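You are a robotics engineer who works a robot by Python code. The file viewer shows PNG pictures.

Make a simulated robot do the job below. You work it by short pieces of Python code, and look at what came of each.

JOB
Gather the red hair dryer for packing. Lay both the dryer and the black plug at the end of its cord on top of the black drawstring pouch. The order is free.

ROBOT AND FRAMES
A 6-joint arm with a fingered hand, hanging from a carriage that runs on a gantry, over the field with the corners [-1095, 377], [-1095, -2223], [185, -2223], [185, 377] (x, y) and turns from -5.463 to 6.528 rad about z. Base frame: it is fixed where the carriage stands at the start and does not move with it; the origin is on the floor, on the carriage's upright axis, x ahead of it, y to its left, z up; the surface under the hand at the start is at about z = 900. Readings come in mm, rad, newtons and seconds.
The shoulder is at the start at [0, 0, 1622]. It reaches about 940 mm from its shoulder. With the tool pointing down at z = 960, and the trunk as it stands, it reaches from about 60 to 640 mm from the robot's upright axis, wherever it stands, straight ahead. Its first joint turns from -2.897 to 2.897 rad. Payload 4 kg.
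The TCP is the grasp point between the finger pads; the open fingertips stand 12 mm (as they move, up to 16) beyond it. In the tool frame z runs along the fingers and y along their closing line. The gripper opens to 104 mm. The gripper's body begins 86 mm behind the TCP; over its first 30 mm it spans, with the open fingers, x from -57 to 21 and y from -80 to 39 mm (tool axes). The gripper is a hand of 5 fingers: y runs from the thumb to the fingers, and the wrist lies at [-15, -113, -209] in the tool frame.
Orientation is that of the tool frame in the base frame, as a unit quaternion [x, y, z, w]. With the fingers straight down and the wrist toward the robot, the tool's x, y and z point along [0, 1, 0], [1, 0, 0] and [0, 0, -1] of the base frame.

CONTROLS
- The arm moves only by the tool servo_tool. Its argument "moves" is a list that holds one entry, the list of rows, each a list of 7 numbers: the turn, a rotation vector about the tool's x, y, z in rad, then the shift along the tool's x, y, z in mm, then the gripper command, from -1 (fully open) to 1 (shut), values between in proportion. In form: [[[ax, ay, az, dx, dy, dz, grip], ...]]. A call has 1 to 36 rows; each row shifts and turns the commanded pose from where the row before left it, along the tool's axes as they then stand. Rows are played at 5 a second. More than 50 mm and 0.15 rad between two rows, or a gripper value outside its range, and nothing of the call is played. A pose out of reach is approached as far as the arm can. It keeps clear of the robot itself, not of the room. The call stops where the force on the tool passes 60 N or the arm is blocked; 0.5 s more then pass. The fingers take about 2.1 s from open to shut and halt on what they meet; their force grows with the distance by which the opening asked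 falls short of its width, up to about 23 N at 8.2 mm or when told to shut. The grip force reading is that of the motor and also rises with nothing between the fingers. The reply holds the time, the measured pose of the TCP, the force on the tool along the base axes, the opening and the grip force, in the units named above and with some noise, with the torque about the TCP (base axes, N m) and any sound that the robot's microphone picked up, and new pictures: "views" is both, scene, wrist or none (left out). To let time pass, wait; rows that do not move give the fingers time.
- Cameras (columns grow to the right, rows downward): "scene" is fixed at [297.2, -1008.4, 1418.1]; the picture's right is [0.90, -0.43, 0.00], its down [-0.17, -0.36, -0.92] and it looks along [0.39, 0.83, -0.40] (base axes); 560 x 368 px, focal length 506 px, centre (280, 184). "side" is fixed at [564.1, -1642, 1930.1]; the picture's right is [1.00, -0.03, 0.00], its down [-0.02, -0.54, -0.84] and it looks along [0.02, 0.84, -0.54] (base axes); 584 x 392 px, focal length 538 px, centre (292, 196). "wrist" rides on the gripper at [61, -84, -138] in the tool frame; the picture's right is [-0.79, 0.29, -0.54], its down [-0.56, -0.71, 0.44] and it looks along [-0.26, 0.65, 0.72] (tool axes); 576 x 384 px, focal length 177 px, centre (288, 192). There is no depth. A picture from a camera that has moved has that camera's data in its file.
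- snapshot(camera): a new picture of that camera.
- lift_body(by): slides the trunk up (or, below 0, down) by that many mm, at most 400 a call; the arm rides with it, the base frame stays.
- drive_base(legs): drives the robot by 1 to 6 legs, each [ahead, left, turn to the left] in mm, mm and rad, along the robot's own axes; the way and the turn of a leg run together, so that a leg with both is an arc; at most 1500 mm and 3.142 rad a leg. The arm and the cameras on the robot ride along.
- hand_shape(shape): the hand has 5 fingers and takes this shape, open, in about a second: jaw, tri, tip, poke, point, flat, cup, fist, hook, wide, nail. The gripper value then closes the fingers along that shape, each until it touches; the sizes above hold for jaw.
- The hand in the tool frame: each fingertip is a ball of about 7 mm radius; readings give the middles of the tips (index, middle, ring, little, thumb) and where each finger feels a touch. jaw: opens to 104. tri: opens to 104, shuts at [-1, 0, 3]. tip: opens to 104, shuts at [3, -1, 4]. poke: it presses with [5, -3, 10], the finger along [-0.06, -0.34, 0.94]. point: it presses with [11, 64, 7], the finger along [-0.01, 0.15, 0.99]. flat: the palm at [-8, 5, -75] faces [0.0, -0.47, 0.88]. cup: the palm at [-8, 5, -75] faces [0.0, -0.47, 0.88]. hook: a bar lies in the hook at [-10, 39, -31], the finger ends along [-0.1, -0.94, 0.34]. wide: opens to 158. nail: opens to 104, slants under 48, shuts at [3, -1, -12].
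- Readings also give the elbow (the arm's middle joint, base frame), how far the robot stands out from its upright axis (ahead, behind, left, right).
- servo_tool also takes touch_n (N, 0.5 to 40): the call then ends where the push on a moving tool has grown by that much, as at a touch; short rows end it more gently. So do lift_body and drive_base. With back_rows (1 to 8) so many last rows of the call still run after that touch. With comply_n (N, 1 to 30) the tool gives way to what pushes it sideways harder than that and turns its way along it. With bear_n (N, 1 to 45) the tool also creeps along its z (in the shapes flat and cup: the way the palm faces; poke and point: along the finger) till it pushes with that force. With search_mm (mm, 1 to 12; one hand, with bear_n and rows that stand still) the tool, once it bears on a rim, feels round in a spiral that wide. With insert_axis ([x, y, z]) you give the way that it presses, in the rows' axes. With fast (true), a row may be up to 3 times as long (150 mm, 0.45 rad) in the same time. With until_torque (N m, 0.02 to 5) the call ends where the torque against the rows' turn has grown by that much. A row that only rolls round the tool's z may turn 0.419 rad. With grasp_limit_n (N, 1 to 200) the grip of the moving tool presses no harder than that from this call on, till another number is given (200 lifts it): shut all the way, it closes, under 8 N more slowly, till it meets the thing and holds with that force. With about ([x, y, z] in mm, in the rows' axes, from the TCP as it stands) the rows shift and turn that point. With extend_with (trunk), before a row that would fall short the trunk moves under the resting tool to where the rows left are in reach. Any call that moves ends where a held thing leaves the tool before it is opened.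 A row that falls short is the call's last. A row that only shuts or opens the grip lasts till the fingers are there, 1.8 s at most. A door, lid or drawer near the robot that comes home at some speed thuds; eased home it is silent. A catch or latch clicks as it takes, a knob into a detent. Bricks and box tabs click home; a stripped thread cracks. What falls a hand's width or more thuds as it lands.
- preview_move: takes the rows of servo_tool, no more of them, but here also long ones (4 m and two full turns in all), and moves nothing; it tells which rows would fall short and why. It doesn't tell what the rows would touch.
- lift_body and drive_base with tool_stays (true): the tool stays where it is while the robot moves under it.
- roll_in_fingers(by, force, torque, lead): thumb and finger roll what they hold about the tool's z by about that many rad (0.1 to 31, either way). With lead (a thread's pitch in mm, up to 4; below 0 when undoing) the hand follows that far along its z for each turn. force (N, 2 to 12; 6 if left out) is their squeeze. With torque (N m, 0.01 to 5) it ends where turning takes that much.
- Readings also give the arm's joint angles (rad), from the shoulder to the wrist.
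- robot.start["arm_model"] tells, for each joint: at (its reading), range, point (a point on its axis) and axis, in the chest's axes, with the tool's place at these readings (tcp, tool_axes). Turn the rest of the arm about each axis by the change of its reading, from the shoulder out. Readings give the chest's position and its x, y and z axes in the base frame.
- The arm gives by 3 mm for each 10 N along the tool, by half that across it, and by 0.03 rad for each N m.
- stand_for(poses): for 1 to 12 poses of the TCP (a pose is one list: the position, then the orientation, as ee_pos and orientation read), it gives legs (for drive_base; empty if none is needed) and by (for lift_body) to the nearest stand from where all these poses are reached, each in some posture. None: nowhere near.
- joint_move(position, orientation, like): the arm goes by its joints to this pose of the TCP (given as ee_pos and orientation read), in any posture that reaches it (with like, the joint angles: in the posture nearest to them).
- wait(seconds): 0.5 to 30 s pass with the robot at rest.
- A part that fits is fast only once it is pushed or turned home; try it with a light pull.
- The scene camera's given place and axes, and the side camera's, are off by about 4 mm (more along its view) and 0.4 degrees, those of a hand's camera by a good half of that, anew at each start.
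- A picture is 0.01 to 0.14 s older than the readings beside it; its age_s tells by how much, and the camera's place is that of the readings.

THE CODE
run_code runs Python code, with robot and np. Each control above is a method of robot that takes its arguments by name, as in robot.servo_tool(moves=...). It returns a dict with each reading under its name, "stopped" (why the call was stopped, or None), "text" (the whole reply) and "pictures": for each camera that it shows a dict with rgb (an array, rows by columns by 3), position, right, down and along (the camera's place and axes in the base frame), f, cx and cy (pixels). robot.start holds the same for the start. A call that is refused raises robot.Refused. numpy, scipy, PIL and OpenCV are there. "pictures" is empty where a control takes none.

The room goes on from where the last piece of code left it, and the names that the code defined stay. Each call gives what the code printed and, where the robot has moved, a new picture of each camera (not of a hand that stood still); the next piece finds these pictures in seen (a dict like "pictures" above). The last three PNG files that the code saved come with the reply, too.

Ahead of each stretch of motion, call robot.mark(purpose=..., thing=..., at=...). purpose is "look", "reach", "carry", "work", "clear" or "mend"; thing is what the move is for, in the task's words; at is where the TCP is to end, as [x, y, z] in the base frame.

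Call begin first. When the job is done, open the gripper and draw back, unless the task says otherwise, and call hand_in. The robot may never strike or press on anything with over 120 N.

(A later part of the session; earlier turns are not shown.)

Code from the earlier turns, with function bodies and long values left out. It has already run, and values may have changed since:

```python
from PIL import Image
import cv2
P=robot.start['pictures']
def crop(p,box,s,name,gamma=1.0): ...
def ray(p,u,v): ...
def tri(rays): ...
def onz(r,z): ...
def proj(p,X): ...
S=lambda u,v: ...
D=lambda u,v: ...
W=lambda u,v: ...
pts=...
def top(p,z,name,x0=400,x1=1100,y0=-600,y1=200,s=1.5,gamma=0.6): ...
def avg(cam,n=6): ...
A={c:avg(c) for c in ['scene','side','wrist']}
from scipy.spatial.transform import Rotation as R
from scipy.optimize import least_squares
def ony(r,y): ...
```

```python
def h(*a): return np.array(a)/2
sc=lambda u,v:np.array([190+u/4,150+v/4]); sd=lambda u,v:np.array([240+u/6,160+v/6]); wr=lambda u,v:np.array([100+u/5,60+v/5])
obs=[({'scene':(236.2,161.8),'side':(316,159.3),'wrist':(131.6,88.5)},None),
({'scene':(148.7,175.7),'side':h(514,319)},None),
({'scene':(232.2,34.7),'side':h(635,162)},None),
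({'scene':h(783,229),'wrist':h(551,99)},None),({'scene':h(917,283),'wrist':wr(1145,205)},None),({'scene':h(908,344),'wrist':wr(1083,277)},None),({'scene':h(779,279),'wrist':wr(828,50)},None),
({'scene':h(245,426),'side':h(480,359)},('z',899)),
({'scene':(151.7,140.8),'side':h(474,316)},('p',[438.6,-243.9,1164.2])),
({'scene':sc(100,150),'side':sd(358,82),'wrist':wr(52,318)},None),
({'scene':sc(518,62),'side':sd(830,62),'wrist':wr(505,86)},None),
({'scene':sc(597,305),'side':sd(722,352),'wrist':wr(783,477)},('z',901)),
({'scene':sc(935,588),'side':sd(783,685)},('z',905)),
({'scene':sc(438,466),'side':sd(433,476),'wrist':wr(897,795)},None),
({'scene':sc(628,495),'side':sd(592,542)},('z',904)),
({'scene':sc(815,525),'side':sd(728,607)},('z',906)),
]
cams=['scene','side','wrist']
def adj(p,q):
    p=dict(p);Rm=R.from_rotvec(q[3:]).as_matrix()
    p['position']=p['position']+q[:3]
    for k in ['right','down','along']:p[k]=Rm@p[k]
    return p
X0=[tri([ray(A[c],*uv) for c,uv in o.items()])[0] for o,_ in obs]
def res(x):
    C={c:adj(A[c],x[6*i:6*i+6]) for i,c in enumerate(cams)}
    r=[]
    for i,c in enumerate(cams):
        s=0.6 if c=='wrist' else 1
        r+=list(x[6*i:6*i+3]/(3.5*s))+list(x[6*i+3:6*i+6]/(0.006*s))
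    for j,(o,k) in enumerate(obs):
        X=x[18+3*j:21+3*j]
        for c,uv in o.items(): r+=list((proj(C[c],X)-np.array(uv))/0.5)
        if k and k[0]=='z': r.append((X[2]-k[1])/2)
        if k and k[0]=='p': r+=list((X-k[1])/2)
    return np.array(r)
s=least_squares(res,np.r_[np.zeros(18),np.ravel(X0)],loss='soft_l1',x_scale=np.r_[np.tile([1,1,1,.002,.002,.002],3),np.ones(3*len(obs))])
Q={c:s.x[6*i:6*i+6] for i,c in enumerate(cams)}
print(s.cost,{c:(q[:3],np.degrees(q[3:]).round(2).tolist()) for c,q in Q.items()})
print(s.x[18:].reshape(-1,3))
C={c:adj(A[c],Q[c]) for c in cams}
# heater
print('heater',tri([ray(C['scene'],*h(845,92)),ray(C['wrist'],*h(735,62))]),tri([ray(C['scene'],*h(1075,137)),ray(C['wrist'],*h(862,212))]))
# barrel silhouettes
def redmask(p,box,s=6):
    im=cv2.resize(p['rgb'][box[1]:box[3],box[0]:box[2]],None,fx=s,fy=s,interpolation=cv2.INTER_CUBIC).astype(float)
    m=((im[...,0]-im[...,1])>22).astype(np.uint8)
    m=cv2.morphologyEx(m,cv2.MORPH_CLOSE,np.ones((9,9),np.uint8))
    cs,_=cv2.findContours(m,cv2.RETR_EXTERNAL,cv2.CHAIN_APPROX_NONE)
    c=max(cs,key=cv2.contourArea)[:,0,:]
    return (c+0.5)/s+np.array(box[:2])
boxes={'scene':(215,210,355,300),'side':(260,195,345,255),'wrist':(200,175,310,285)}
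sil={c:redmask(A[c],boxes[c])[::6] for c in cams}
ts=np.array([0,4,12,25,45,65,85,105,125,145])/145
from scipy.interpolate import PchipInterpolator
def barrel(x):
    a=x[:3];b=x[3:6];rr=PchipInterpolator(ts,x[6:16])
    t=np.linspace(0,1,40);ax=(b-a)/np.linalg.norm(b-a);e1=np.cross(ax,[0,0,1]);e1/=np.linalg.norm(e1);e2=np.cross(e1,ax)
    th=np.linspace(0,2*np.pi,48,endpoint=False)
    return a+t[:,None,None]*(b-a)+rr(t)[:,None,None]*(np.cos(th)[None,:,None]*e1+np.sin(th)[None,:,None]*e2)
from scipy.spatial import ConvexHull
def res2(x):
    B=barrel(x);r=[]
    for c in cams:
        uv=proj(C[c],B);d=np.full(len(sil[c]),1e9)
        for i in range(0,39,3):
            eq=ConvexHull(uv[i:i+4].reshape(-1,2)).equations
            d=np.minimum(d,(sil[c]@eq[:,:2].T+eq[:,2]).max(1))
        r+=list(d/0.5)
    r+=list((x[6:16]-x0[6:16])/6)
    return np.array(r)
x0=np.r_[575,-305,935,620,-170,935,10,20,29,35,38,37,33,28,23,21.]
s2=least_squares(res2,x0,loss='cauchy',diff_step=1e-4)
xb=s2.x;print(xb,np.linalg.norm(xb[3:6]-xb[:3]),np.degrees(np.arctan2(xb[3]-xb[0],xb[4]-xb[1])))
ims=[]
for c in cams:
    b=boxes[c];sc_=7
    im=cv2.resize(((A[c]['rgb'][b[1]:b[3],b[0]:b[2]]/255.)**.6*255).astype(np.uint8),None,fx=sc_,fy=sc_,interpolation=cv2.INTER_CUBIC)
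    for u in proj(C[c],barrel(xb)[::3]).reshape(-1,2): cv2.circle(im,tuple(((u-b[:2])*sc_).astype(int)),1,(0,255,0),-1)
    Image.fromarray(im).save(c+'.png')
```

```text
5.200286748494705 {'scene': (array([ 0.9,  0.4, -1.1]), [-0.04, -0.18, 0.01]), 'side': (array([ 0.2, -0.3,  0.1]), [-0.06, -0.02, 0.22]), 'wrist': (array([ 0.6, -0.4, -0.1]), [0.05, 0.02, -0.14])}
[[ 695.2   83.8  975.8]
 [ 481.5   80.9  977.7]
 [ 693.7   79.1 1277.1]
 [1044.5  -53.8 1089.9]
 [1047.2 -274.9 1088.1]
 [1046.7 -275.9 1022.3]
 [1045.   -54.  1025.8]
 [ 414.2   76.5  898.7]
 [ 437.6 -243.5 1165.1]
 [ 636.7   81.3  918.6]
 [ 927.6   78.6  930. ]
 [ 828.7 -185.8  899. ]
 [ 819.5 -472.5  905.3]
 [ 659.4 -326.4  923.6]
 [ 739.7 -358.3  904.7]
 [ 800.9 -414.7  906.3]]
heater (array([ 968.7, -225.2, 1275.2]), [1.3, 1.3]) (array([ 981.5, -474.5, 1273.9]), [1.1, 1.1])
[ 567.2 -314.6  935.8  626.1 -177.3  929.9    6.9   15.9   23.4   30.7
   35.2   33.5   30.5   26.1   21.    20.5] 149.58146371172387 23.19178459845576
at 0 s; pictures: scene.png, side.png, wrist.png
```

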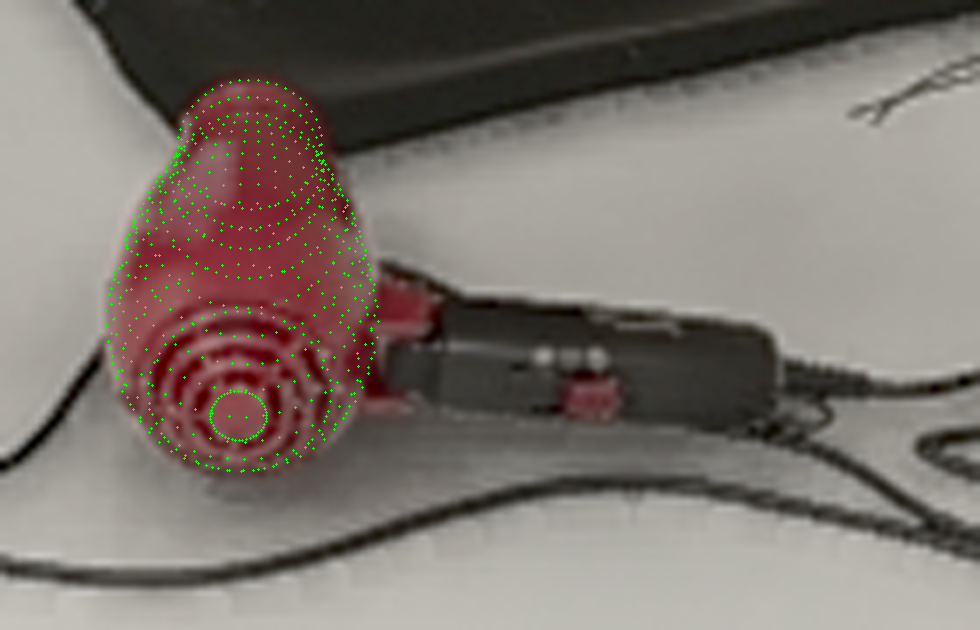

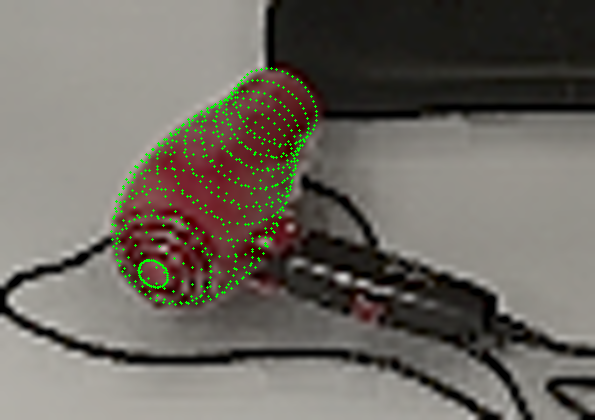

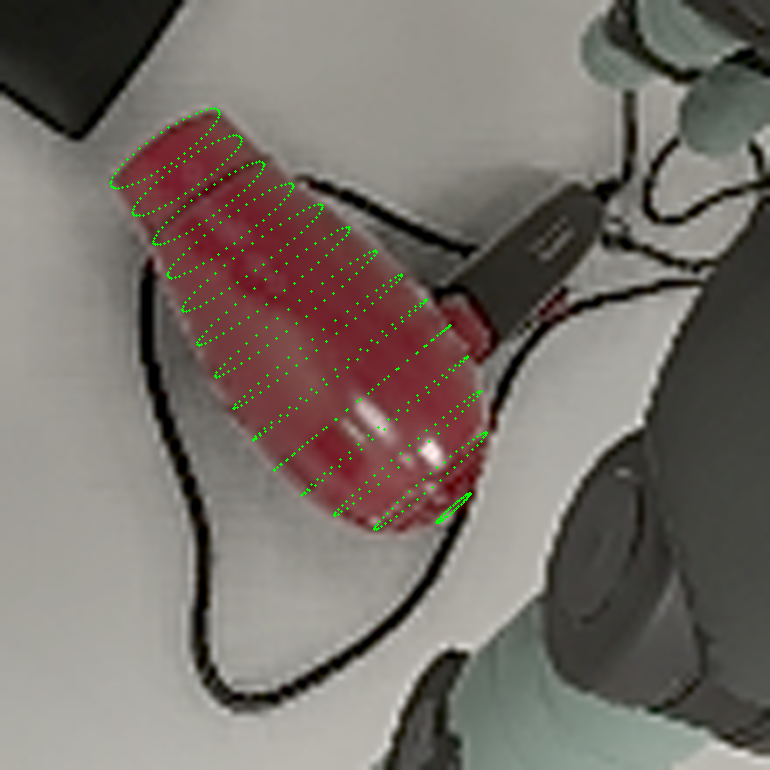

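```python
a0=xb[:3].copy();es=xb[3:6]-xb[:3];es[2]=0;es/=np.linalg.norm(es);er=np.array([es[1],-es[0],0])
def bf(X): X=np.asarray(X);return np.array([(X-a0)@es,(X-a0)@er,X[2]])
S2=lambda u,v:ray(C['scene'],215+u/9,210+v/9)
W2=lambda u,v:ray(C['wrist'],200+u/10,175+v/10)
for k,r in {'logo':[S2(818,412),W2(790,345)],'switch':[S2(762,515),W2(795,440)],'hinge top rear outer':[S2(545,420),W2(700,495)],'hinge top front':[S2(515,362),W2(655,428)],'relief start':[S2(1005,482),W2(853,277)]}.items():
    x,e=tri(r);print(k,x,bf(x),e)
for k,uv in {'front edge in':(622,418),'front edge mid':(720,330),'front edge out':(812,262),'rear in':(708,500),'rear out':(860,330)}.items():
    print(k,[bf(onz(W2(*uv),z)) for z in (925,935,945)])
def ons(r,s):
    o,d=r;return o+d*(s-(o-a0)@es)/(d@es)
for k,uv in {'top sil in':(600,380),'top sil out':(975,420),'hinge sil':(500,358),'bot in':(560,522),'bot out':(930,550),'hinge rear top':(500,425),'hinge rear bot':(500,528)}.items():
    print(k,[bf(ons(S2(*uv),s)) for s in (30,40,50,60)])
def topb(p,z,name,s=6):
    rs=np.arange(-60,170,1/s);ss=np.arange(160,-20,-1/s)
    Rr,Ss=np.meshgrid(rs,ss)
    X=a0+Rr[...,None]*er+Ss[...,None]*es;X[...,2]=z
    uv=proj(p,X)-0.5
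    im=cv2.remap(p['rgb'],uv[...,0].astype(np.float32),uv[...,1].astype(np.float32),cv2.INTER_CUBIC)
    im=((im/255.)**.6*255).astype(np.uint8).copy()
    for x in range(-60,170,20):
        cv2.line(im,((x+60)*s,0),((x+60)*s,im.shape[0]),(0,150,255),1);cv2.putText(im,str(x),((x+60)*s+2,12),0,0.45,(255,255,0))
    for y in range(-20,160,20):
        cv2.line(im,(0,(160-y)*s),(im.shape[1],(160-y)*s),(0,150,255),1);cv2.putText(im,str(y),(2,(160-y)*s-2),0,0.45,(255,255,0))
    Image.fromarray(im).save(name)
topb(C['wrist'],933,'a.png')
crop(A['side'],(265,195,350,255),14,'b.png',0.6)
```

```text
logo [ 678.7 -312.4  932.7] [ 46.  101.6 932.7] [0.6, 0.6]
switch [ 659.6 -327.   922.9] [ 25.   89.8 922.9] [0.5, 0.5]
hinge top rear outer [ 622.1 -303.2  940.3] [ 32.2  45.9 940.3] [0.7, 0.7]
hinge top front [ 626.2 -284.4  944. ] [ 51.   42.3 944. ] [1.6, 1.6]
relief start [ 717.6 -326.8  917.1] [ 48.1 143.  917.1] [3.1, 3.1]
front edge in [array([ 58.1,  50.7, 925. ]), array([ 58.2,  44.3, 935. ]), array([ 58.2,  37.9, 945. ])]
front edge mid [array([ 60.5,  91.4, 925. ]), array([ 60.5,  83.9, 935. ]), array([ 60.5,  76.5, 945. ])]
front edge out [array([ 59.7, 131.3, 925. ]), array([ 59.7, 122.8, 935. ]), array([ 59.8, 114.3, 945. ])]
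rear in [array([ 28.5,  56. , 925. ]), array([ 29.3,  49.5, 935. ]), array([ 30.2,  42.9, 945. ])]
rear out [array([ 36.3, 130. , 925. ]), array([ 37. , 121.5, 935. ]), array([ 37.6, 113. , 945. ])]
top sil in [array([ 30. ,  57.3, 951.1]), array([ 40. ,  57.7, 945. ]), array([ 50. ,  58.1, 939. ]), array([ 60. ,  58.5, 933. ])]
top sil out [array([ 30. , 131.7, 940.6]), array([ 40. , 133.1, 934.4]), array([ 50. , 134.5, 928.2]), array([ 60. , 135.8, 922.1])]
hinge sil [array([ 30. ,  37.6, 956.4]), array([ 40. ,  37.8, 950.5]), array([ 50. ,  37.9, 944.5]), array([ 60. ,  38.1, 938.5])]
bot in [array([ 30. ,  49.4, 918.4]), array([ 40. ,  49.8, 912. ]), array([ 50. ,  50.1, 905.5]), array([ 60. ,  50.4, 899.1])]
bot out [array([ 30. , 123.8, 910.4]), array([ 40. , 125.1, 903.8]), array([ 50. , 126.3, 897.3]), array([ 60. , 127.6, 890.7])]
hinge rear top [array([ 30. ,  37.6, 941.1]), array([ 40. ,  37.7, 935. ]), array([ 50. ,  37.9, 928.8]), array([ 60. ,  38. , 922.7])]
hinge rear bot [array([ 30. ,  37.5, 917.3]), array([ 40. ,  37.6, 910.8]), array([ 50. ,  37.8, 904.3]), array([ 60. ,  37.9, 897.9])]
at 0 s; pictures: a.png, b.png
```

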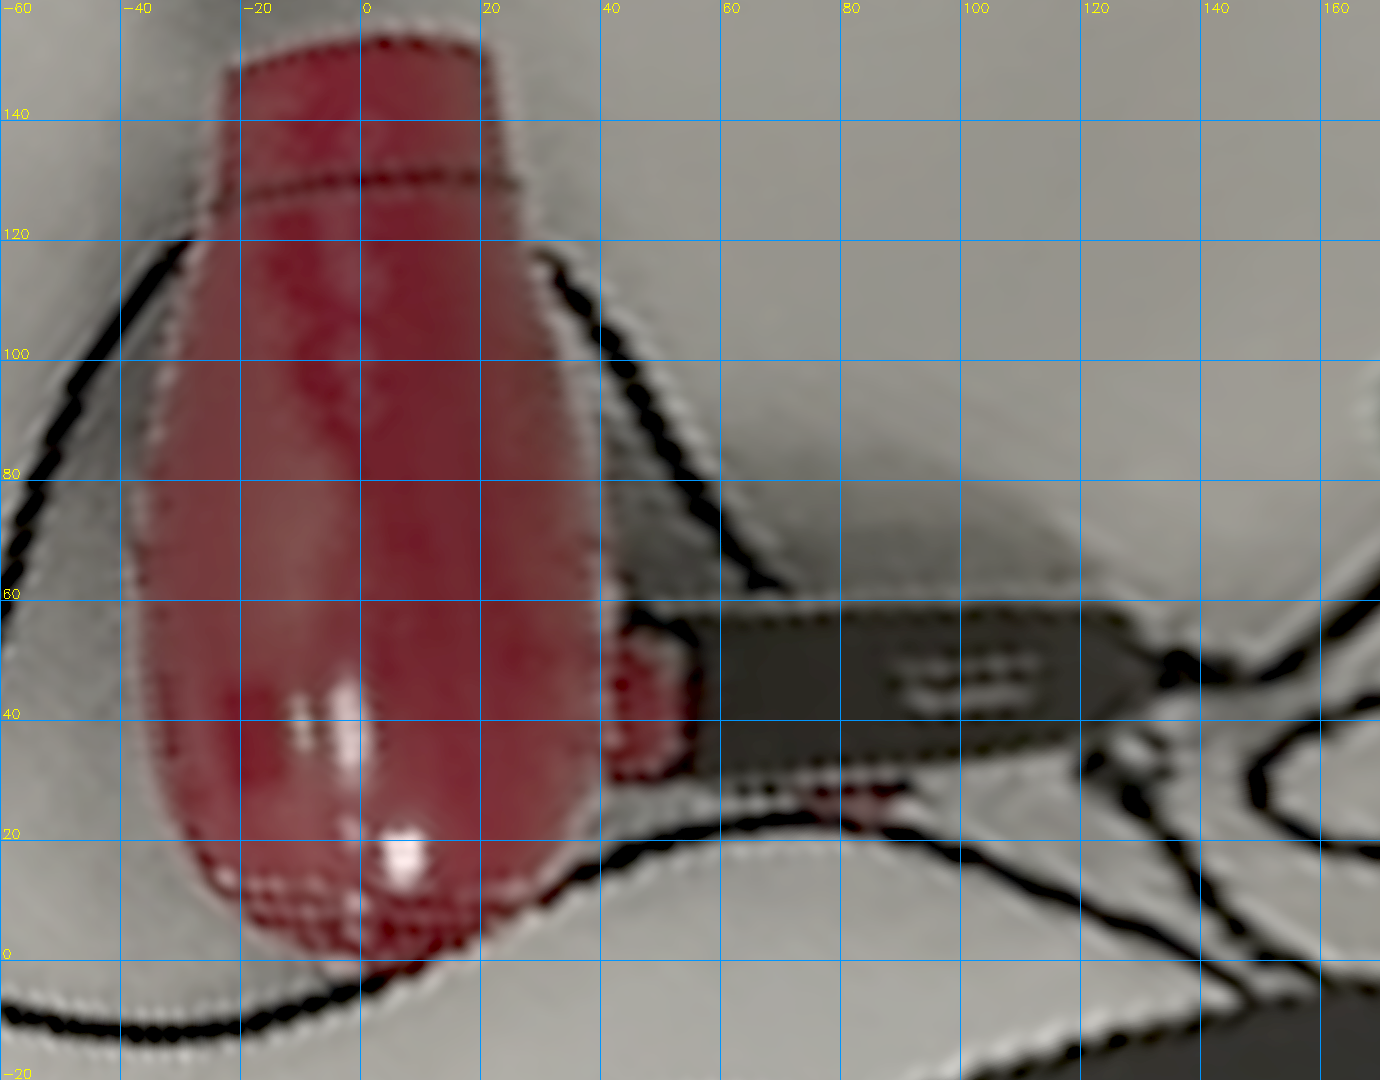

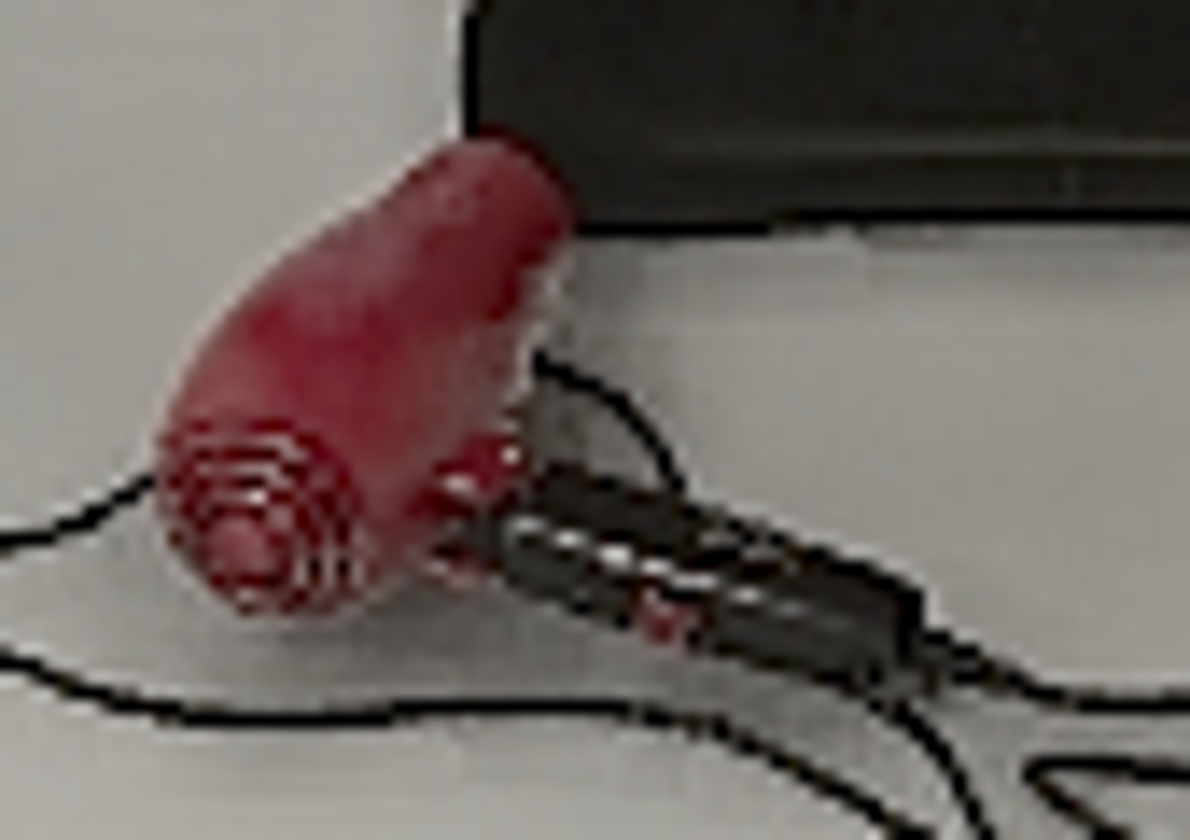

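```python
np.set_printoptions(precision=2,suppress=True)
M=robot.start['arm_model'];qa=np.array(M['at']);rng=np.array(M['range']);PT=np.array(M['point']);AX=np.array(M['axis'])
T0=np.array(M['tcp']);R0=np.array(M['tool_axes']).T
def fk(q):
    Rm=np.eye(3);t=np.zeros(3);pts=[]
    for i in range(7):
        pts.append(Rm@PT[i]+t)
        if i==2: continue
        Ri=R.from_rotvec(AX[i]/np.linalg.norm(AX[i])*(q[i]-qa[i])).as_matrix()
        t=t+Rm@(PT[i]-Ri@PT[i]);Rm=Rm@Ri
    return Rm@T0+t,Rm@R0,np.array(pts)
idx=[0,1,3,4,5,6]
def ik(p,Rt,chest,q0,head=0):
    H=R.from_euler('z',head).as_matrix();pl=H.T@(np.array(p)-chest);Rl=H.T@Rt
    def f(x):
        q=np.zeros(7);q[idx]=x;a,b,_=fk(q)
        return np.r_[(a-pl),R.from_matrix(b@Rl.T).as_rotvec()*200]
    s=least_squares(f,np.clip(np.array(q0)[idx],rng[idx,0]+1e-4,rng[idx,1]-1e-4),bounds=(rng[idx,0],rng[idx,1]))
    q=np.zeros(7);q[idx]=s.x
    return q,np.linalg.norm(s.fun),fk(q)[2]@H.T+chest
Rdown=np.array([[0,1,0],[1,0,0],[0,0,-1.]]).T
def ori(yaw,roll=0,tilt=0):
    # yaw CCW; roll>0: fingers higher than the thumb; tilt>0: index lower than little finger
    return R.from_euler('z',yaw,degrees=True).as_matrix()@R.from_euler('x',-tilt,degrees=True).as_matrix()@R.from_euler('y',-roll,degrees=True).as_matrix()@Rdown
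def unb(s,r,z): X=a0+s*es+r*er;X[2]=z;return X
Rg=ori(-23,22,7);pg=unb(79,0,937)
print(pg,Rg)
for n,t in dict(index=[9,40,7],mid=[-10,41,8],ring=[-29,43,4],little=[-52,40,-13],thumb=[0,-41,5],thumbopen=[0,-54,4],ringopen=[-30,54,2],cam=[61,-84,-138],wrist=[-15,-113,-209]).items(): print(n,bf(pg+Rg@np.array(t)))
def path(keys,chest,q0,n=6,head=0,show=True):
    q=q0
    from scipy.spatial.transform import Slerp
    for (p1,R1),(p2,R2) in zip(keys[:-1],keys[1:]):
        sl=Slerp([0,1],R.from_matrix([R1,R2]));worst=0
        for u in np.linspace(0,1,n+1)[1:]:
            q,e,pts=ik(np.array(p1)*(1-u)+np.array(p2)*u,sl(u).as_matrix(),chest,q,head);worst=max(worst,e)
        if show: print('  ',np.round(p2),'q',q[idx],'err %.1f'%worst,'elb',pts[3].round(),'j5',pts[4].round(),'wr',pts[5].round())
    return q
Rp=ori(28,22,7);pp=np.array([712,-20,950.])
for ch in [(0,0,1480),(0,0,1420),(60,0,1480),(60,-100,1480),(120,-100,1480)]:
    ch=np.array(ch,float);print(ch)
    st=np.array([497,-244,1166.])+ch-[0,0,1622]
    q=path([(st,Rdown),(pg-80*Rg[:,2],Rg),(pg,Rg),(pg+[0,0,70],Rg),(pp+[0,0,60],Rp),(pp,Rp)],ch,qa)
```

```text
[ 598.34 -242.03  937.  ] [[ 0.39  0.87  0.3 ]
 [ 0.91 -0.32 -0.25]
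 [-0.12  0.37 -0.92]]
index [ 89.1   39.68 944.33]
mid [ 70.18  41.04 946.1 ]
ring [ 51.87  41.46 952.84]
little [ 30.79  32.38 970.17]
thumb [ 76.44 -36.13 917.15]
thumbopen [ 75.92 -48.56 913.24]
ringopen [ 51.63  50.91 958.89]
cam [ 150.87 -129.82 1025.33]
wrist [  81.96 -183.08 1089.15]
[   0.    0. 1480.]
   [ 574. -222. 1011.] q [ 0.31  0.2   1.63  0.2  -0.78 -0.2 ] err 0.0 elb [ 105.  -34. 1119.] j5 [ 341. -110. 1144.] wr [ 407. -147. 1163.]
   [ 598. -242.  937.] q [ 0.35  0.28  1.29  0.13 -0.53 -0.14] err 0.0 elb [ 130.  -47. 1129.] j5 [ 361. -131. 1090.] wr [ 431. -167. 1089.]
   [ 598. -242. 1007.] q [ 0.34  0.27  1.51  0.15 -0.74 -0.18] err 0.0 elb [ 130.  -47. 1128.] j5 [ 364. -130. 1143.] wr [ 431. -167. 1159.]
   [ 712.  -20. 1010.] q [ 0.28  0.62  0.96 -0.7  -0.55 -0.13] err 0.0 elb [ 240.  -68. 1196.] j5 [ 477. -135. 1161.] wr [ 548. -103. 1162.]
   [712. -20. 950.] q [ 0.27  0.67  0.67 -0.62 -0.36 -0.29] err 0.0 elb [ 253.  -69. 1208.] j5 [ 476. -130. 1116.] wr [ 548. -103. 1102.]
[   0.    0. 1420.]
   [ 574. -222. 1011.] q [ 0.3   0.23  1.76  0.26 -0.96 -0.27] err 0.0 elb [ 119.  -37. 1063.] j5 [ 347. -107. 1131.] wr [ 407. -147. 1163.]
   [ 598. -242.  937.] q [ 0.34  0.27  1.48  0.15 -0.72 -0.17] err 0.0 elb [ 129.  -46. 1068.] j5 [ 363. -130. 1075.] wr [ 431. -167. 1089.]
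   [ 598. -242. 1007.] q [ 0.34  0.3   1.65  0.19 -0.92 -0.23] err 0.0 elb [ 140.  -49. 1073.] j5 [ 369. -129. 1130.] wr [ 431. -167. 1159.]
   [ 712.  -20. 1010.] q [ 0.29  0.63  1.14 -0.8  -0.68  0.02] err 0.0 elb [ 243.  -71. 1139.] j5 [ 481. -142. 1151.] wr [ 548. -103. 1162.]
   [712. -20. 950.] q [ 0.28  0.62  0.96 -0.7  -0.55 -0.13] err 0.0 elb [ 240.  -68. 1136.] j5 [ 477. -135. 1101.] wr [ 548. -103. 1102.]
[  60.    0. 1480.]
   [ 574. -222. 1011.] q [ 0.37  0.05  1.81  0.13 -0.82 -0.18] err 0.0 elb [ 112.  -20. 1106.] j5 [ 341. -111. 1141.] wr [ 407. -147. 1163.]
   [ 598. -242.  937.] q [ 0.41  0.12  1.5   0.07 -0.58 -0.15] err 0.0 elb [ 134.  -32. 1111.] j5 [ 361. -131. 1085.] wr [ 431. -167. 1089.]
   [ 598. -242. 1007.] q [ 0.41  0.12  1.71  0.08 -0.8  -0.17] err 0.0 elb [ 137.  -33. 1112.] j5 [ 364. -131. 1139.] wr [ 431. -167. 1159.]
   [ 712.  -20. 1010.] q [ 0.32  0.44  1.28 -0.8  -0.64 -0.02] err 0.0 elb [ 244.  -61. 1155.] j5 [ 480. -140. 1154.] wr [ 548. -103. 1162.]
   [712. -20. 950.] q [ 0.31  0.44  1.08 -0.71 -0.5  -0.18] err 0.0 elb [ 244.  -59. 1155.] j5 [ 476. -133. 1105.] wr [ 548. -103. 1102.]
[  60. -100. 1480.]
   [ 574. -222. 1011.] q [ 0.01  0.    1.87  0.59 -0.8  -0.34] err 0.0 elb [  99. -100. 1104.] j5 [ 345. -103. 1143.] wr [ 407. -147. 1163.]
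   [ 598. -242.  937.] q [ 0.1   0.05  1.59  0.39 -0.6  -0.17] err 0.0 elb [ 115. -106. 1106.] j5 [ 362. -130. 1084.] wr [ 431. -167. 1089.]
   [ 598. -242. 1007.] q [ 0.08  0.07  1.79  0.49 -0.79 -0.3 ] err 0.0 elb [ 122. -105. 1107.] j5 [ 368. -125. 1140.] wr [ 431. -167. 1159.]
   [ 712.  -20. 1010.] q [ 0.09  0.38  1.37 -0.57 -0.69 -0.03] err 0.0 elb [ 232. -116. 1144.] j5 [ 480. -139. 1151.] wr [ 548. -103. 1162.]
   [712. -20. 950.] q [ 0.08  0.37  1.18 -0.49 -0.52 -0.15] err 0.0 elb [ 232. -114. 1144.] j5 [ 477. -134. 1103.] wr [ 548. -103. 1102.]
[ 120. -100. 1480.]
   [ 574. -222. 1011.] q [ 0.01 -0.15  2.04  0.59 -0.81 -0.34] err 0.0 elb [ 100. -100. 1103.] j5 [ 345. -103. 1143.] wr [ 407. -147. 1163.]
   [ 598. -242.  937.] q [ 0.12 -0.11  1.76  0.37 -0.61 -0.17] err 0.0 elb [ 116.  -99. 1102.] j5 [ 362. -130. 1084.] wr [ 431. -167. 1089.]
   [ 598. -242. 1007.] q [ 0.1  -0.09  1.96  0.47 -0.81 -0.3 ] err 0.0 elb [ 123. -100. 1102.] j5 [ 368. -125. 1139.] wr [ 431. -167. 1159.]
   [ 712.  -20. 1010.] q [ 0.12  0.22  1.61 -0.64 -0.75  0.03] err 0.0 elb [ 237. -114. 1121.] j5 [ 482. -142. 1146.] wr [ 548. -103. 1162.]
   [712. -20. 950.] q [ 0.1   0.2   1.44 -0.54 -0.59 -0.1 ] err 0.0 elb [ 231. -111. 1119.] j5 [ 478. -136. 1098.] wr [ 548. -103. 1102.]
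at 0 s; pictures: none, as the robot has not moved
```

```python
for ch in [(183,-300,1470),(183,-400,1470),(183,-300,1350),(183,-450,1350),(183,-250,1300)]:
    ch=np.array(ch,float);print(ch)
    q=path([(np.array([760,-400,1030]),ori(0,10)),([807,-525,970],ori(-12)),([807,-525,908],ori(-12)),([807,-500,1000],ori(0)),([830,-100,1000],ori(70)),([830,-95,920],ori(70)),([830,-95,920],ori(100))],ch,[0.3,0.5,0,1,0,-0.8,0])
top(C['scene'],907,'a.png',760,860,-590,-470,8);top(C['side'],907,'b.png',760,860,-590,-470,8)
crop(A['scene'],(420,295,465,340),20,'c.png',0.6)
```

```text
[ 183. -300. 1470.]
   [ 807 -525  970] q [ 0.44  0.56  1.16 -0.29 -1.06  0.07] err 0.0 elb [ 391. -398. 1171.] j5 [ 616. -505. 1168.] wr [ 693. -516. 1179.]
   [ 807 -525  908] q [ 0.43  0.57  0.95 -0.2  -0.87 -0.02] err 0.0 elb [ 396. -397. 1173.] j5 [ 617. -499. 1122.] wr [ 693. -516. 1117.]
   [ 807 -500 1000] q [ 0.49  0.6   1.18 -0.67 -1.1   0.22] err 0.0 elb [ 398. -414. 1181.] j5 [ 618. -530. 1196.] wr [ 693. -515. 1209.]
   [ 830 -100 1000] q [-0.05  1.13  0.09 -0.84 -0.74 -0.44] err 1.0 elb [ 539. -283. 1345.] j5 [ 758. -272. 1227.] wr [ 804. -212. 1209.]
   [830 -95 920] q [-0.08  1.    0.15 -0.69 -0.63 -0.56] err 20.6 elb [ 518. -273. 1297.] j5 [ 725. -256. 1161.] wr [ 776. -202. 1136.]
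   [830 -95 920] q [-0.08  1.04  0.1  -0.81 -0.75 -0.94] err 60.5 elb [ 525. -272. 1312.] j5 [ 732. -255. 1175.] wr [ 776. -195. 1152.]
[ 183. -400. 1470.]
   [ 807 -525  970] q [ 0.23  0.45  1.33 -0.03 -1.13  0.01] err 0.0 elb [ 376. -445. 1148.] j5 [ 618. -501. 1163.] wr [ 693. -516. 1179.]
   [ 807 -525  908] q [ 0.23  0.45  1.14 -0.02 -0.94  0.  ] err 0.0 elb [ 376. -444. 1148.] j5 [ 616. -500. 1116.] wr [ 693. -516. 1117.]
   [ 807 -500 1000] q [ 0.29  0.49  1.37 -0.49 -1.19  0.22] err 0.0 elb [ 384. -460. 1156.] j5 [ 620. -531. 1190.] wr [ 693. -515. 1209.]
   [ 830 -100 1000] q [-0.22  1.12  0.13 -0.7  -0.7  -0.38] err 9.7 elb [ 529. -322. 1341.] j5 [ 746. -273. 1229.] wr [ 791. -212. 1211.]
   [830 -95 920] q [-0.26  0.99  0.18 -0.55 -0.58 -0.49] err 31.7 elb [ 507. -315. 1295.] j5 [ 711. -261. 1164.] wr [ 760. -206. 1138.]
   [830 -95 920] q [-0.24  1.03  0.14 -0.71 -0.68 -0.86] err 70.9 elb [ 515. -319. 1308.] j5 [ 720. -269. 1177.] wr [ 761. -207. 1153.]
[ 183. -300. 1350.]
   [ 807 -525  970] q [ 0.5   0.68  1.35 -0.81 -1.33  0.56] err 21.6 elb [ 415. -428. 1081.] j5 [ 623. -542. 1155.] wr [ 693. -516. 1179.]
   [ 807 -525  908] q [ 0.46  0.59  1.29 -0.44 -1.21  0.22] err 0.0 elb [ 398. -407. 1058.] j5 [ 618. -516. 1096.] wr [ 693. -516. 1117.]
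   [ 807 -500 1000] q [ 0.54  0.81  1.26 -1.32 -1.25  0.86] err 0.0 elb [ 439. -452. 1117.] j5 [ 640. -571. 1200.] wr [ 694. -515. 1209.]
   [ 830 -100 1000] q [-0.02  1.13  0.53 -1.31 -0.95  0.14] err 13.3 elb [ 539. -293. 1223.] j5 [ 787. -288. 1207.] wr [ 805. -212. 1209.]
   [830 -95 920] q [-0.04  1.06  0.39 -1.05 -0.87 -0.17] err 0.0 elb [ 530. -286. 1200.] j5 [ 769. -276. 1134.] wr [ 805. -207. 1129.]
   [830 -95 920] q [-0.05  1.23  0.03 -1.05 -0.86 -0.71] err 38.6 elb [ 550. -281. 1260.] j5 [ 773. -270. 1151.] wr [ 806. -200. 1139.]
[ 183. -450. 1350.]
   [ 807 -525  970] q [ 0.01  0.59  1.52  0.95 -1.42 -0.78] err 5.6 elb [ 425. -451. 1060.] j5 [ 654. -452. 1155.] wr [ 693. -516. 1179.]
   [ 807 -525  908] q [ 0.09  0.47  1.49  0.29 -1.3  -0.18] err 0.0 elb [ 385. -467. 1031.] j5 [ 626. -488. 1089.] wr [ 693. -516. 1117.]
   [ 807 -500 1000] q [ 0.28  0.73  1.45 -1.46 -1.4   1.23] err 0.0 elb [ 451. -526. 1094.] j5 [ 665. -588. 1204.] wr [ 694. -515. 1209.]
   [ 830 -100 1000] q [-0.28  1.29  0.16 -0.83 -0.85 -0.15] err 1.3 elb [ 540. -348. 1282.] j5 [ 771. -282. 1215.] wr [ 805. -212. 1209.]
   [830 -95 920] q [-0.31  1.18  0.14 -0.66 -0.73 -0.31] err 10.8 elb [ 528. -341. 1243.] j5 [ 747. -272. 1145.] wr [ 789. -208. 1130.]
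   [830 -95 920] q [-0.28  1.22  0.09 -0.84 -0.77 -0.65] err 53.8 elb [ 534. -347. 1254.] j5 [ 752. -283. 1153.] wr [ 784. -213. 1139.]
[ 183. -250. 1300.]
   [ 807 -525  970] q [ 0.36  0.76  1.38  0.49 -1.52 -0.62] err 25.2 elb [ 450. -351. 1052.] j5 [ 663. -432. 1152.] wr [ 705. -487. 1189.]
   [ 807 -525  908] q [ 0.57  0.72  1.22 -0.74 -1.25  0.42] err 0.0 elb [ 415. -400. 1042.] j5 [ 619. -531. 1096.] wr [ 693. -516. 1117.]
   [ 807 -500 1000] q [ 0.61  0.96  1.12 -1.47 -1.21  0.95] err 0.4 elb [ 453. -440. 1117.] j5 [ 643. -574. 1205.] wr [ 694. -515. 1209.]
   [ 830 -100 1000] q [ 0.06  1.25  0.44 -1.47 -0.95  0.22] err 37.6 elb [ 551. -273. 1216.] j5 [ 799. -289. 1208.] wr [ 812. -211. 1209.]
   [830 -95 920] q [ 0.05  1.1   0.49 -1.3  -0.93  0.03] err 1.6 elb [ 534. -268. 1162.] j5 [ 780. -281. 1129.] wr [ 805. -207. 1129.]
   [830 -95 920] q [ 0.04  1.3   0.03 -1.22 -0.92 -0.6 ] err 33.6 elb [ 555. -263. 1236.] j5 [ 785. -272. 1142.] wr [ 814. -199. 1136.]
at 0 s; pictures: a.png, b.png, c.png
```

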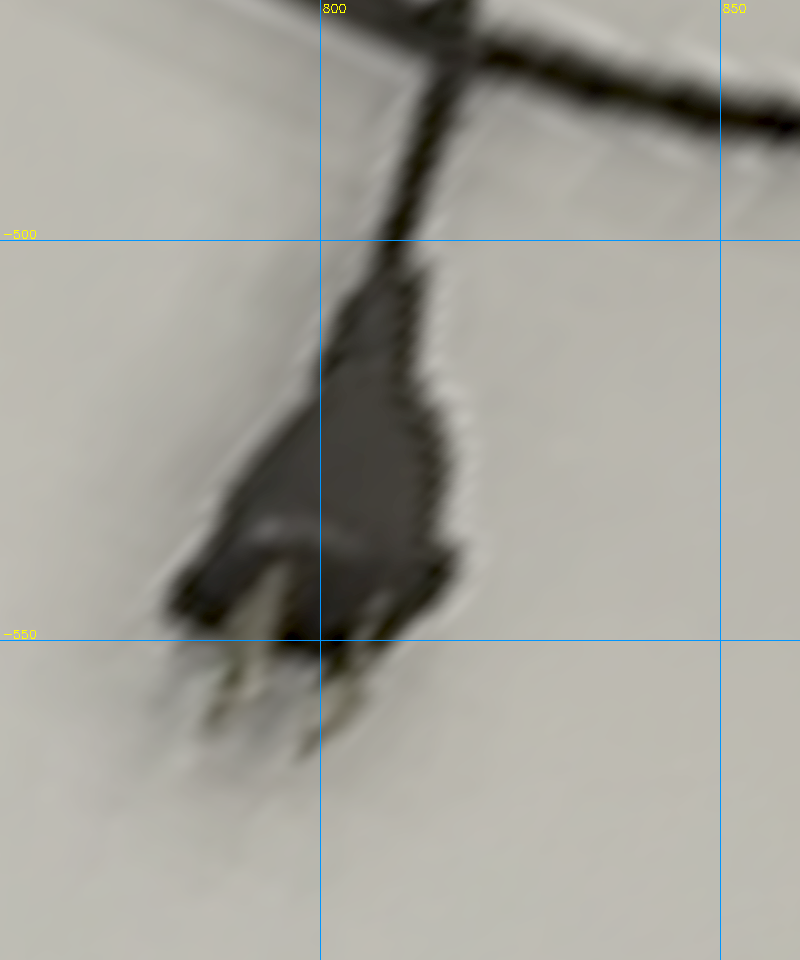

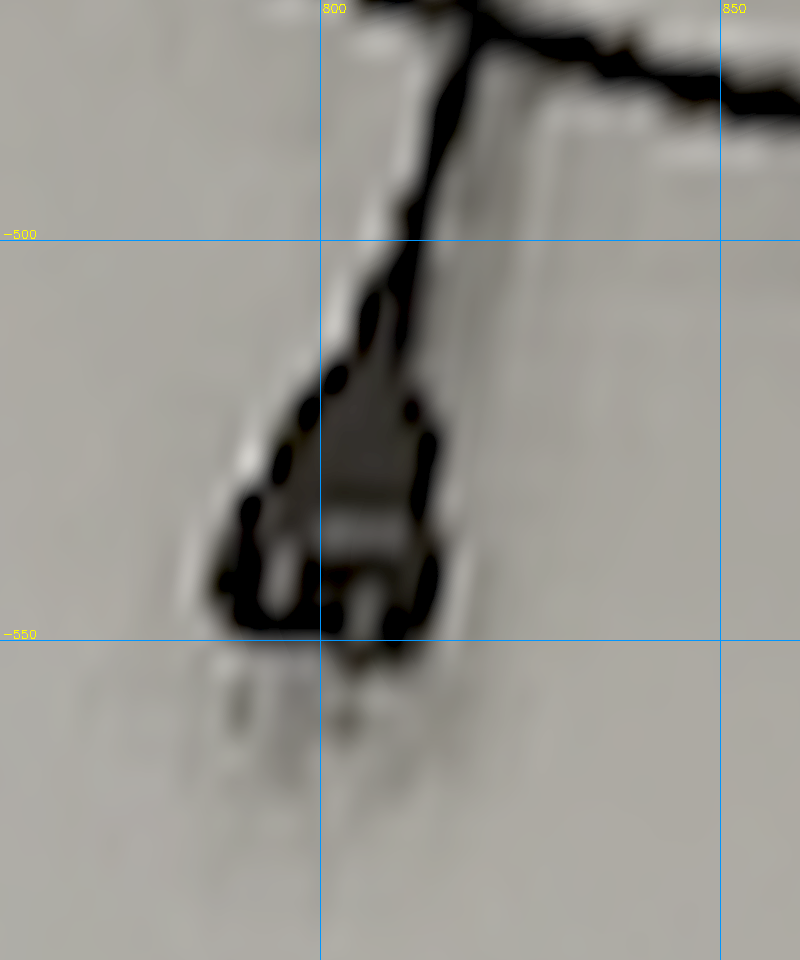

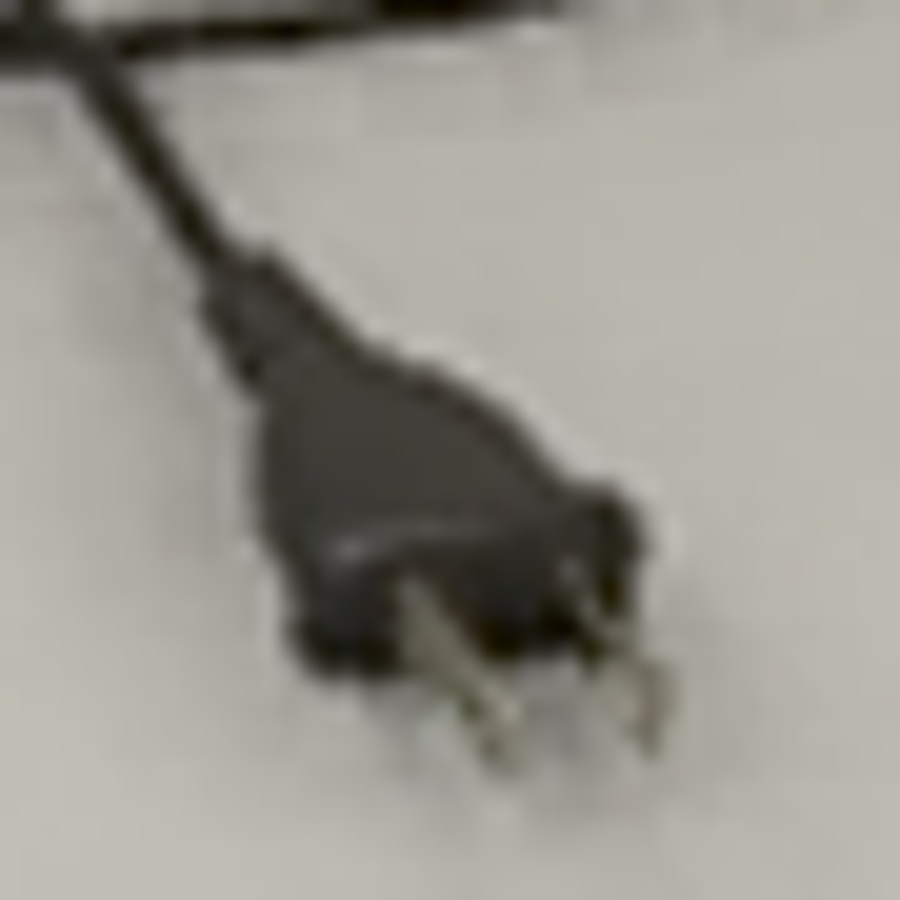

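```python
from scipy.spatial.transform import Slerp
from scipy.interpolate import PchipInterpolator as PI
last=robot.start
def pose(r=None):
    r=r or last
    return np.array(r['ee_pos'],float),R.from_quat(r['orientation']).as_matrix()
def G(w): return float(np.clip(1-2*w/104,-1,1))
def plan(way,g0,step=25,astep=0.09,ease=True,start=None,n=None):
    # way: [(p,R,grip)], smooth curve through the points
    p0,Rs=start or pose()
    ps=[p0]+[np.array(w[0],float) for w in way];Rr=[Rs]+[w[1] for w in way];gs=[g0]+[w[2] for w in way]
    d=[max(np.linalg.norm(ps[i+1]-ps[i])/step,R.from_matrix(Rr[i].T@Rr[i+1]).magnitude()/astep,0.2) for i in range(len(way))]
    t=np.r_[0,np.cumsum(d)]
    rv=np.array([R.from_matrix(x@Rs.T).as_rotvec() for x in Rr])
    fp=PI(t,np.array(ps));fr=PI(t,rv)
    N=n or int(np.ceil(t[-1]))+(2 if ease else 0)
    w=np.ones(N)
    if ease and N>=4: w[0]=w[-1]=0.35;w[1]=w[-2]=0.75
    u=np.cumsum(w)/w.sum()*t[-1]
    rows=[];pc,Rc=p0,Rs
    for x in u:
        pn=fp(x);Rn=R.from_rotvec(fr(x)).as_matrix()@Rs
        rows.append([*R.from_matrix(Rc.T@Rn).as_rotvec(),*(Rc.T@(pn-pc)),float(np.interp(x,t,gs))]);pc,Rc=pn,Rn
    return [[float(v) for v in r] for r in rows]
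def rep(r):
    global last;last=r
    print(r['text'])
    return r
def run(rows,**k): return rep(robot.servo_tool(moves=[rows],**k))
pre=pg-55*Rg[:,2]
robot.mark(purpose='reach',thing='red hair dryer',at=pg.tolist())
rep(robot.lift_body(by=-145))
rows=plan([(pre,Rg,G(92))],-1,step=22)
print(len(rows),robot.preview_move(moves=[rows])['text'])
run(rows);print(pre)
```

```text
time: 2.3
ee_pos: [498.0, -244.5, 1020.3]
orientation: [0.707, 0.707, 0.001, 0.0]
contact_force: [-0.2, 0.3, -0.1]
torque: [-0.01, -0.01, -0.01]
gripper_width: 103.6
gripper_force: 0.0
shape: jaw
fingertips: [[10.7, 57.9, 2.8], [-9.8, 59.0, 3.6], [-31.2, 59.1, 0.1], [-55.5, 55.1, -17.7], [-0.1, -58.4, 1.7]]
joint angles: [0.761, 0.471, 0.0, 1.517, -1.393, -1.136, 0.726]
elbow: [147.6, -141.6, 1158.6]
trunk travel left (down, up): [-427.0, 171.0]
robot x, y, heading: [2.3, 1.0, -0.005]
stands out: [573.0, 100.0, 100.0, 369.0]
chest position: [0.1, -0.0, 1475.3]
chest axes: [[1.0, 0.0, 0.0], [0.0, 1.0, 0.0], [0.0, 0.0, 1.0]]
9 every row is in reach
fingertips at the last pose, as now bent (base frame): [[636.0, -237.0, 1005.0], [629.0, -257.0, 1007.0], [620.0, -275.0, 1014.0], [602.0, -291.0, 1032.0], [530.0, -210.0, 964.0]]
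time: 4.5
ee_pos: [579.8, -229.2, 987.7]
orientation: [0.812, 0.549, 0.053, 0.191]
contact_force: [0.1, -0.9, 0.2]
torque: [-0.02, 0.01, 0.01]
gripper_width: 91.6
gripper_force: 0.0
shape: jaw
fingertips: [[10.4, 52.7, 4.1], [-9.8, 53.7, 4.0], [-31.2, 53.0, 0.1], [-53.8, 50.2, -16.7], [-0.2, -54.5, 2.2]]
joint angles: [0.325, 0.213, 0.0, 1.545, 0.175, -0.724, -0.182]
elbow: [109.1, -39.2, 1114.5]
joints allow a turn about the tool's z of: [1.745, -2.094]
trunk travel left (down, up): [-427.0, 171.0]
robot x, y, heading: [2.3, 1.0, -0.005]
stands out: [642.0, 94.0, 94.0, 300.0]
chest position: [0.1, -0.0, 1475.2]
chest axes: [[1.0, 0.0, 0.0], [0.0, 1.0, 0.0], [0.0, 0.0, 1.0]]
[ 581.8  -228.26  987.62]
at 5 s; pictures: scene, wrist, side
```

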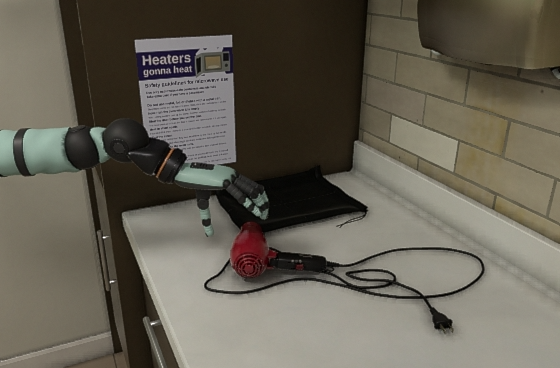

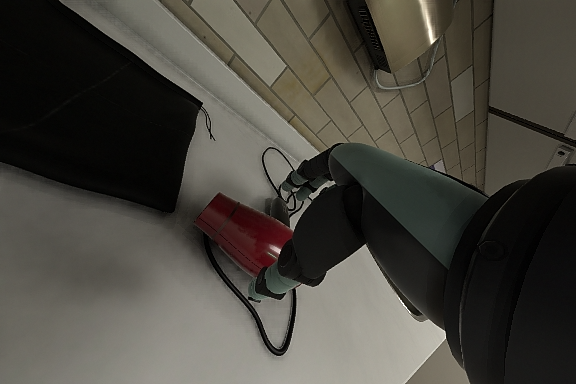

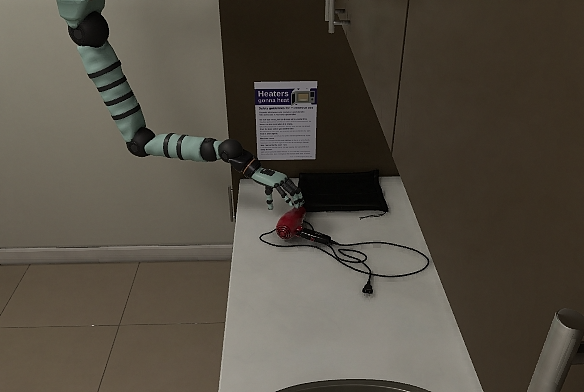

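```python
def cur(c):
    p=seen[c]
    return adj(p,Q[c]) if c!='wrist' else p
def overlay(p,box,s,name,pts=(),big=()):
    im=cv2.resize(((p['rgb'][box[1]:box[3],box[0]:box[2]]/255.)**.6*255).astype(np.uint8),None,fx=s,fy=s,interpolation=cv2.INTER_CUBIC)
    if len(pts):
        for u in proj(p,pts).reshape(-1,2): cv2.circle(im,tuple(((u-box[:2])*s).astype(int)),1,(0,255,0),-1)
    if len(big):
        for u in proj(p,big).reshape(-1,2): cv2.circle(im,tuple(((u-box[:2])*s).astype(int)),4,(255,255,0),1)
    Image.fromarray(im).save(name)
def tips(r=None):
    r=r or last;p,Rm=pose(r);return p+np.array(r['fingertips'])@Rm.T
overlay(cur('wrist'),(140,130,350,370),5,'a.png',barrel(xb)[::3],tips())
overlay(cur('scene'),(170,160,340,300),6,'b.png',(),tips())
print([bf(t) for t in tips()])
```

```text
[array([  95.71,   28.38, 1002.05]), array([  75.72,   29.25, 1005.01]), array([  54.91,   27.13, 1010.99]), array([  34.29,   18.28, 1028.23]), array([ 80.58, -71.88, 965.62])]
at 5 s; pictures: a.png, b.png
```

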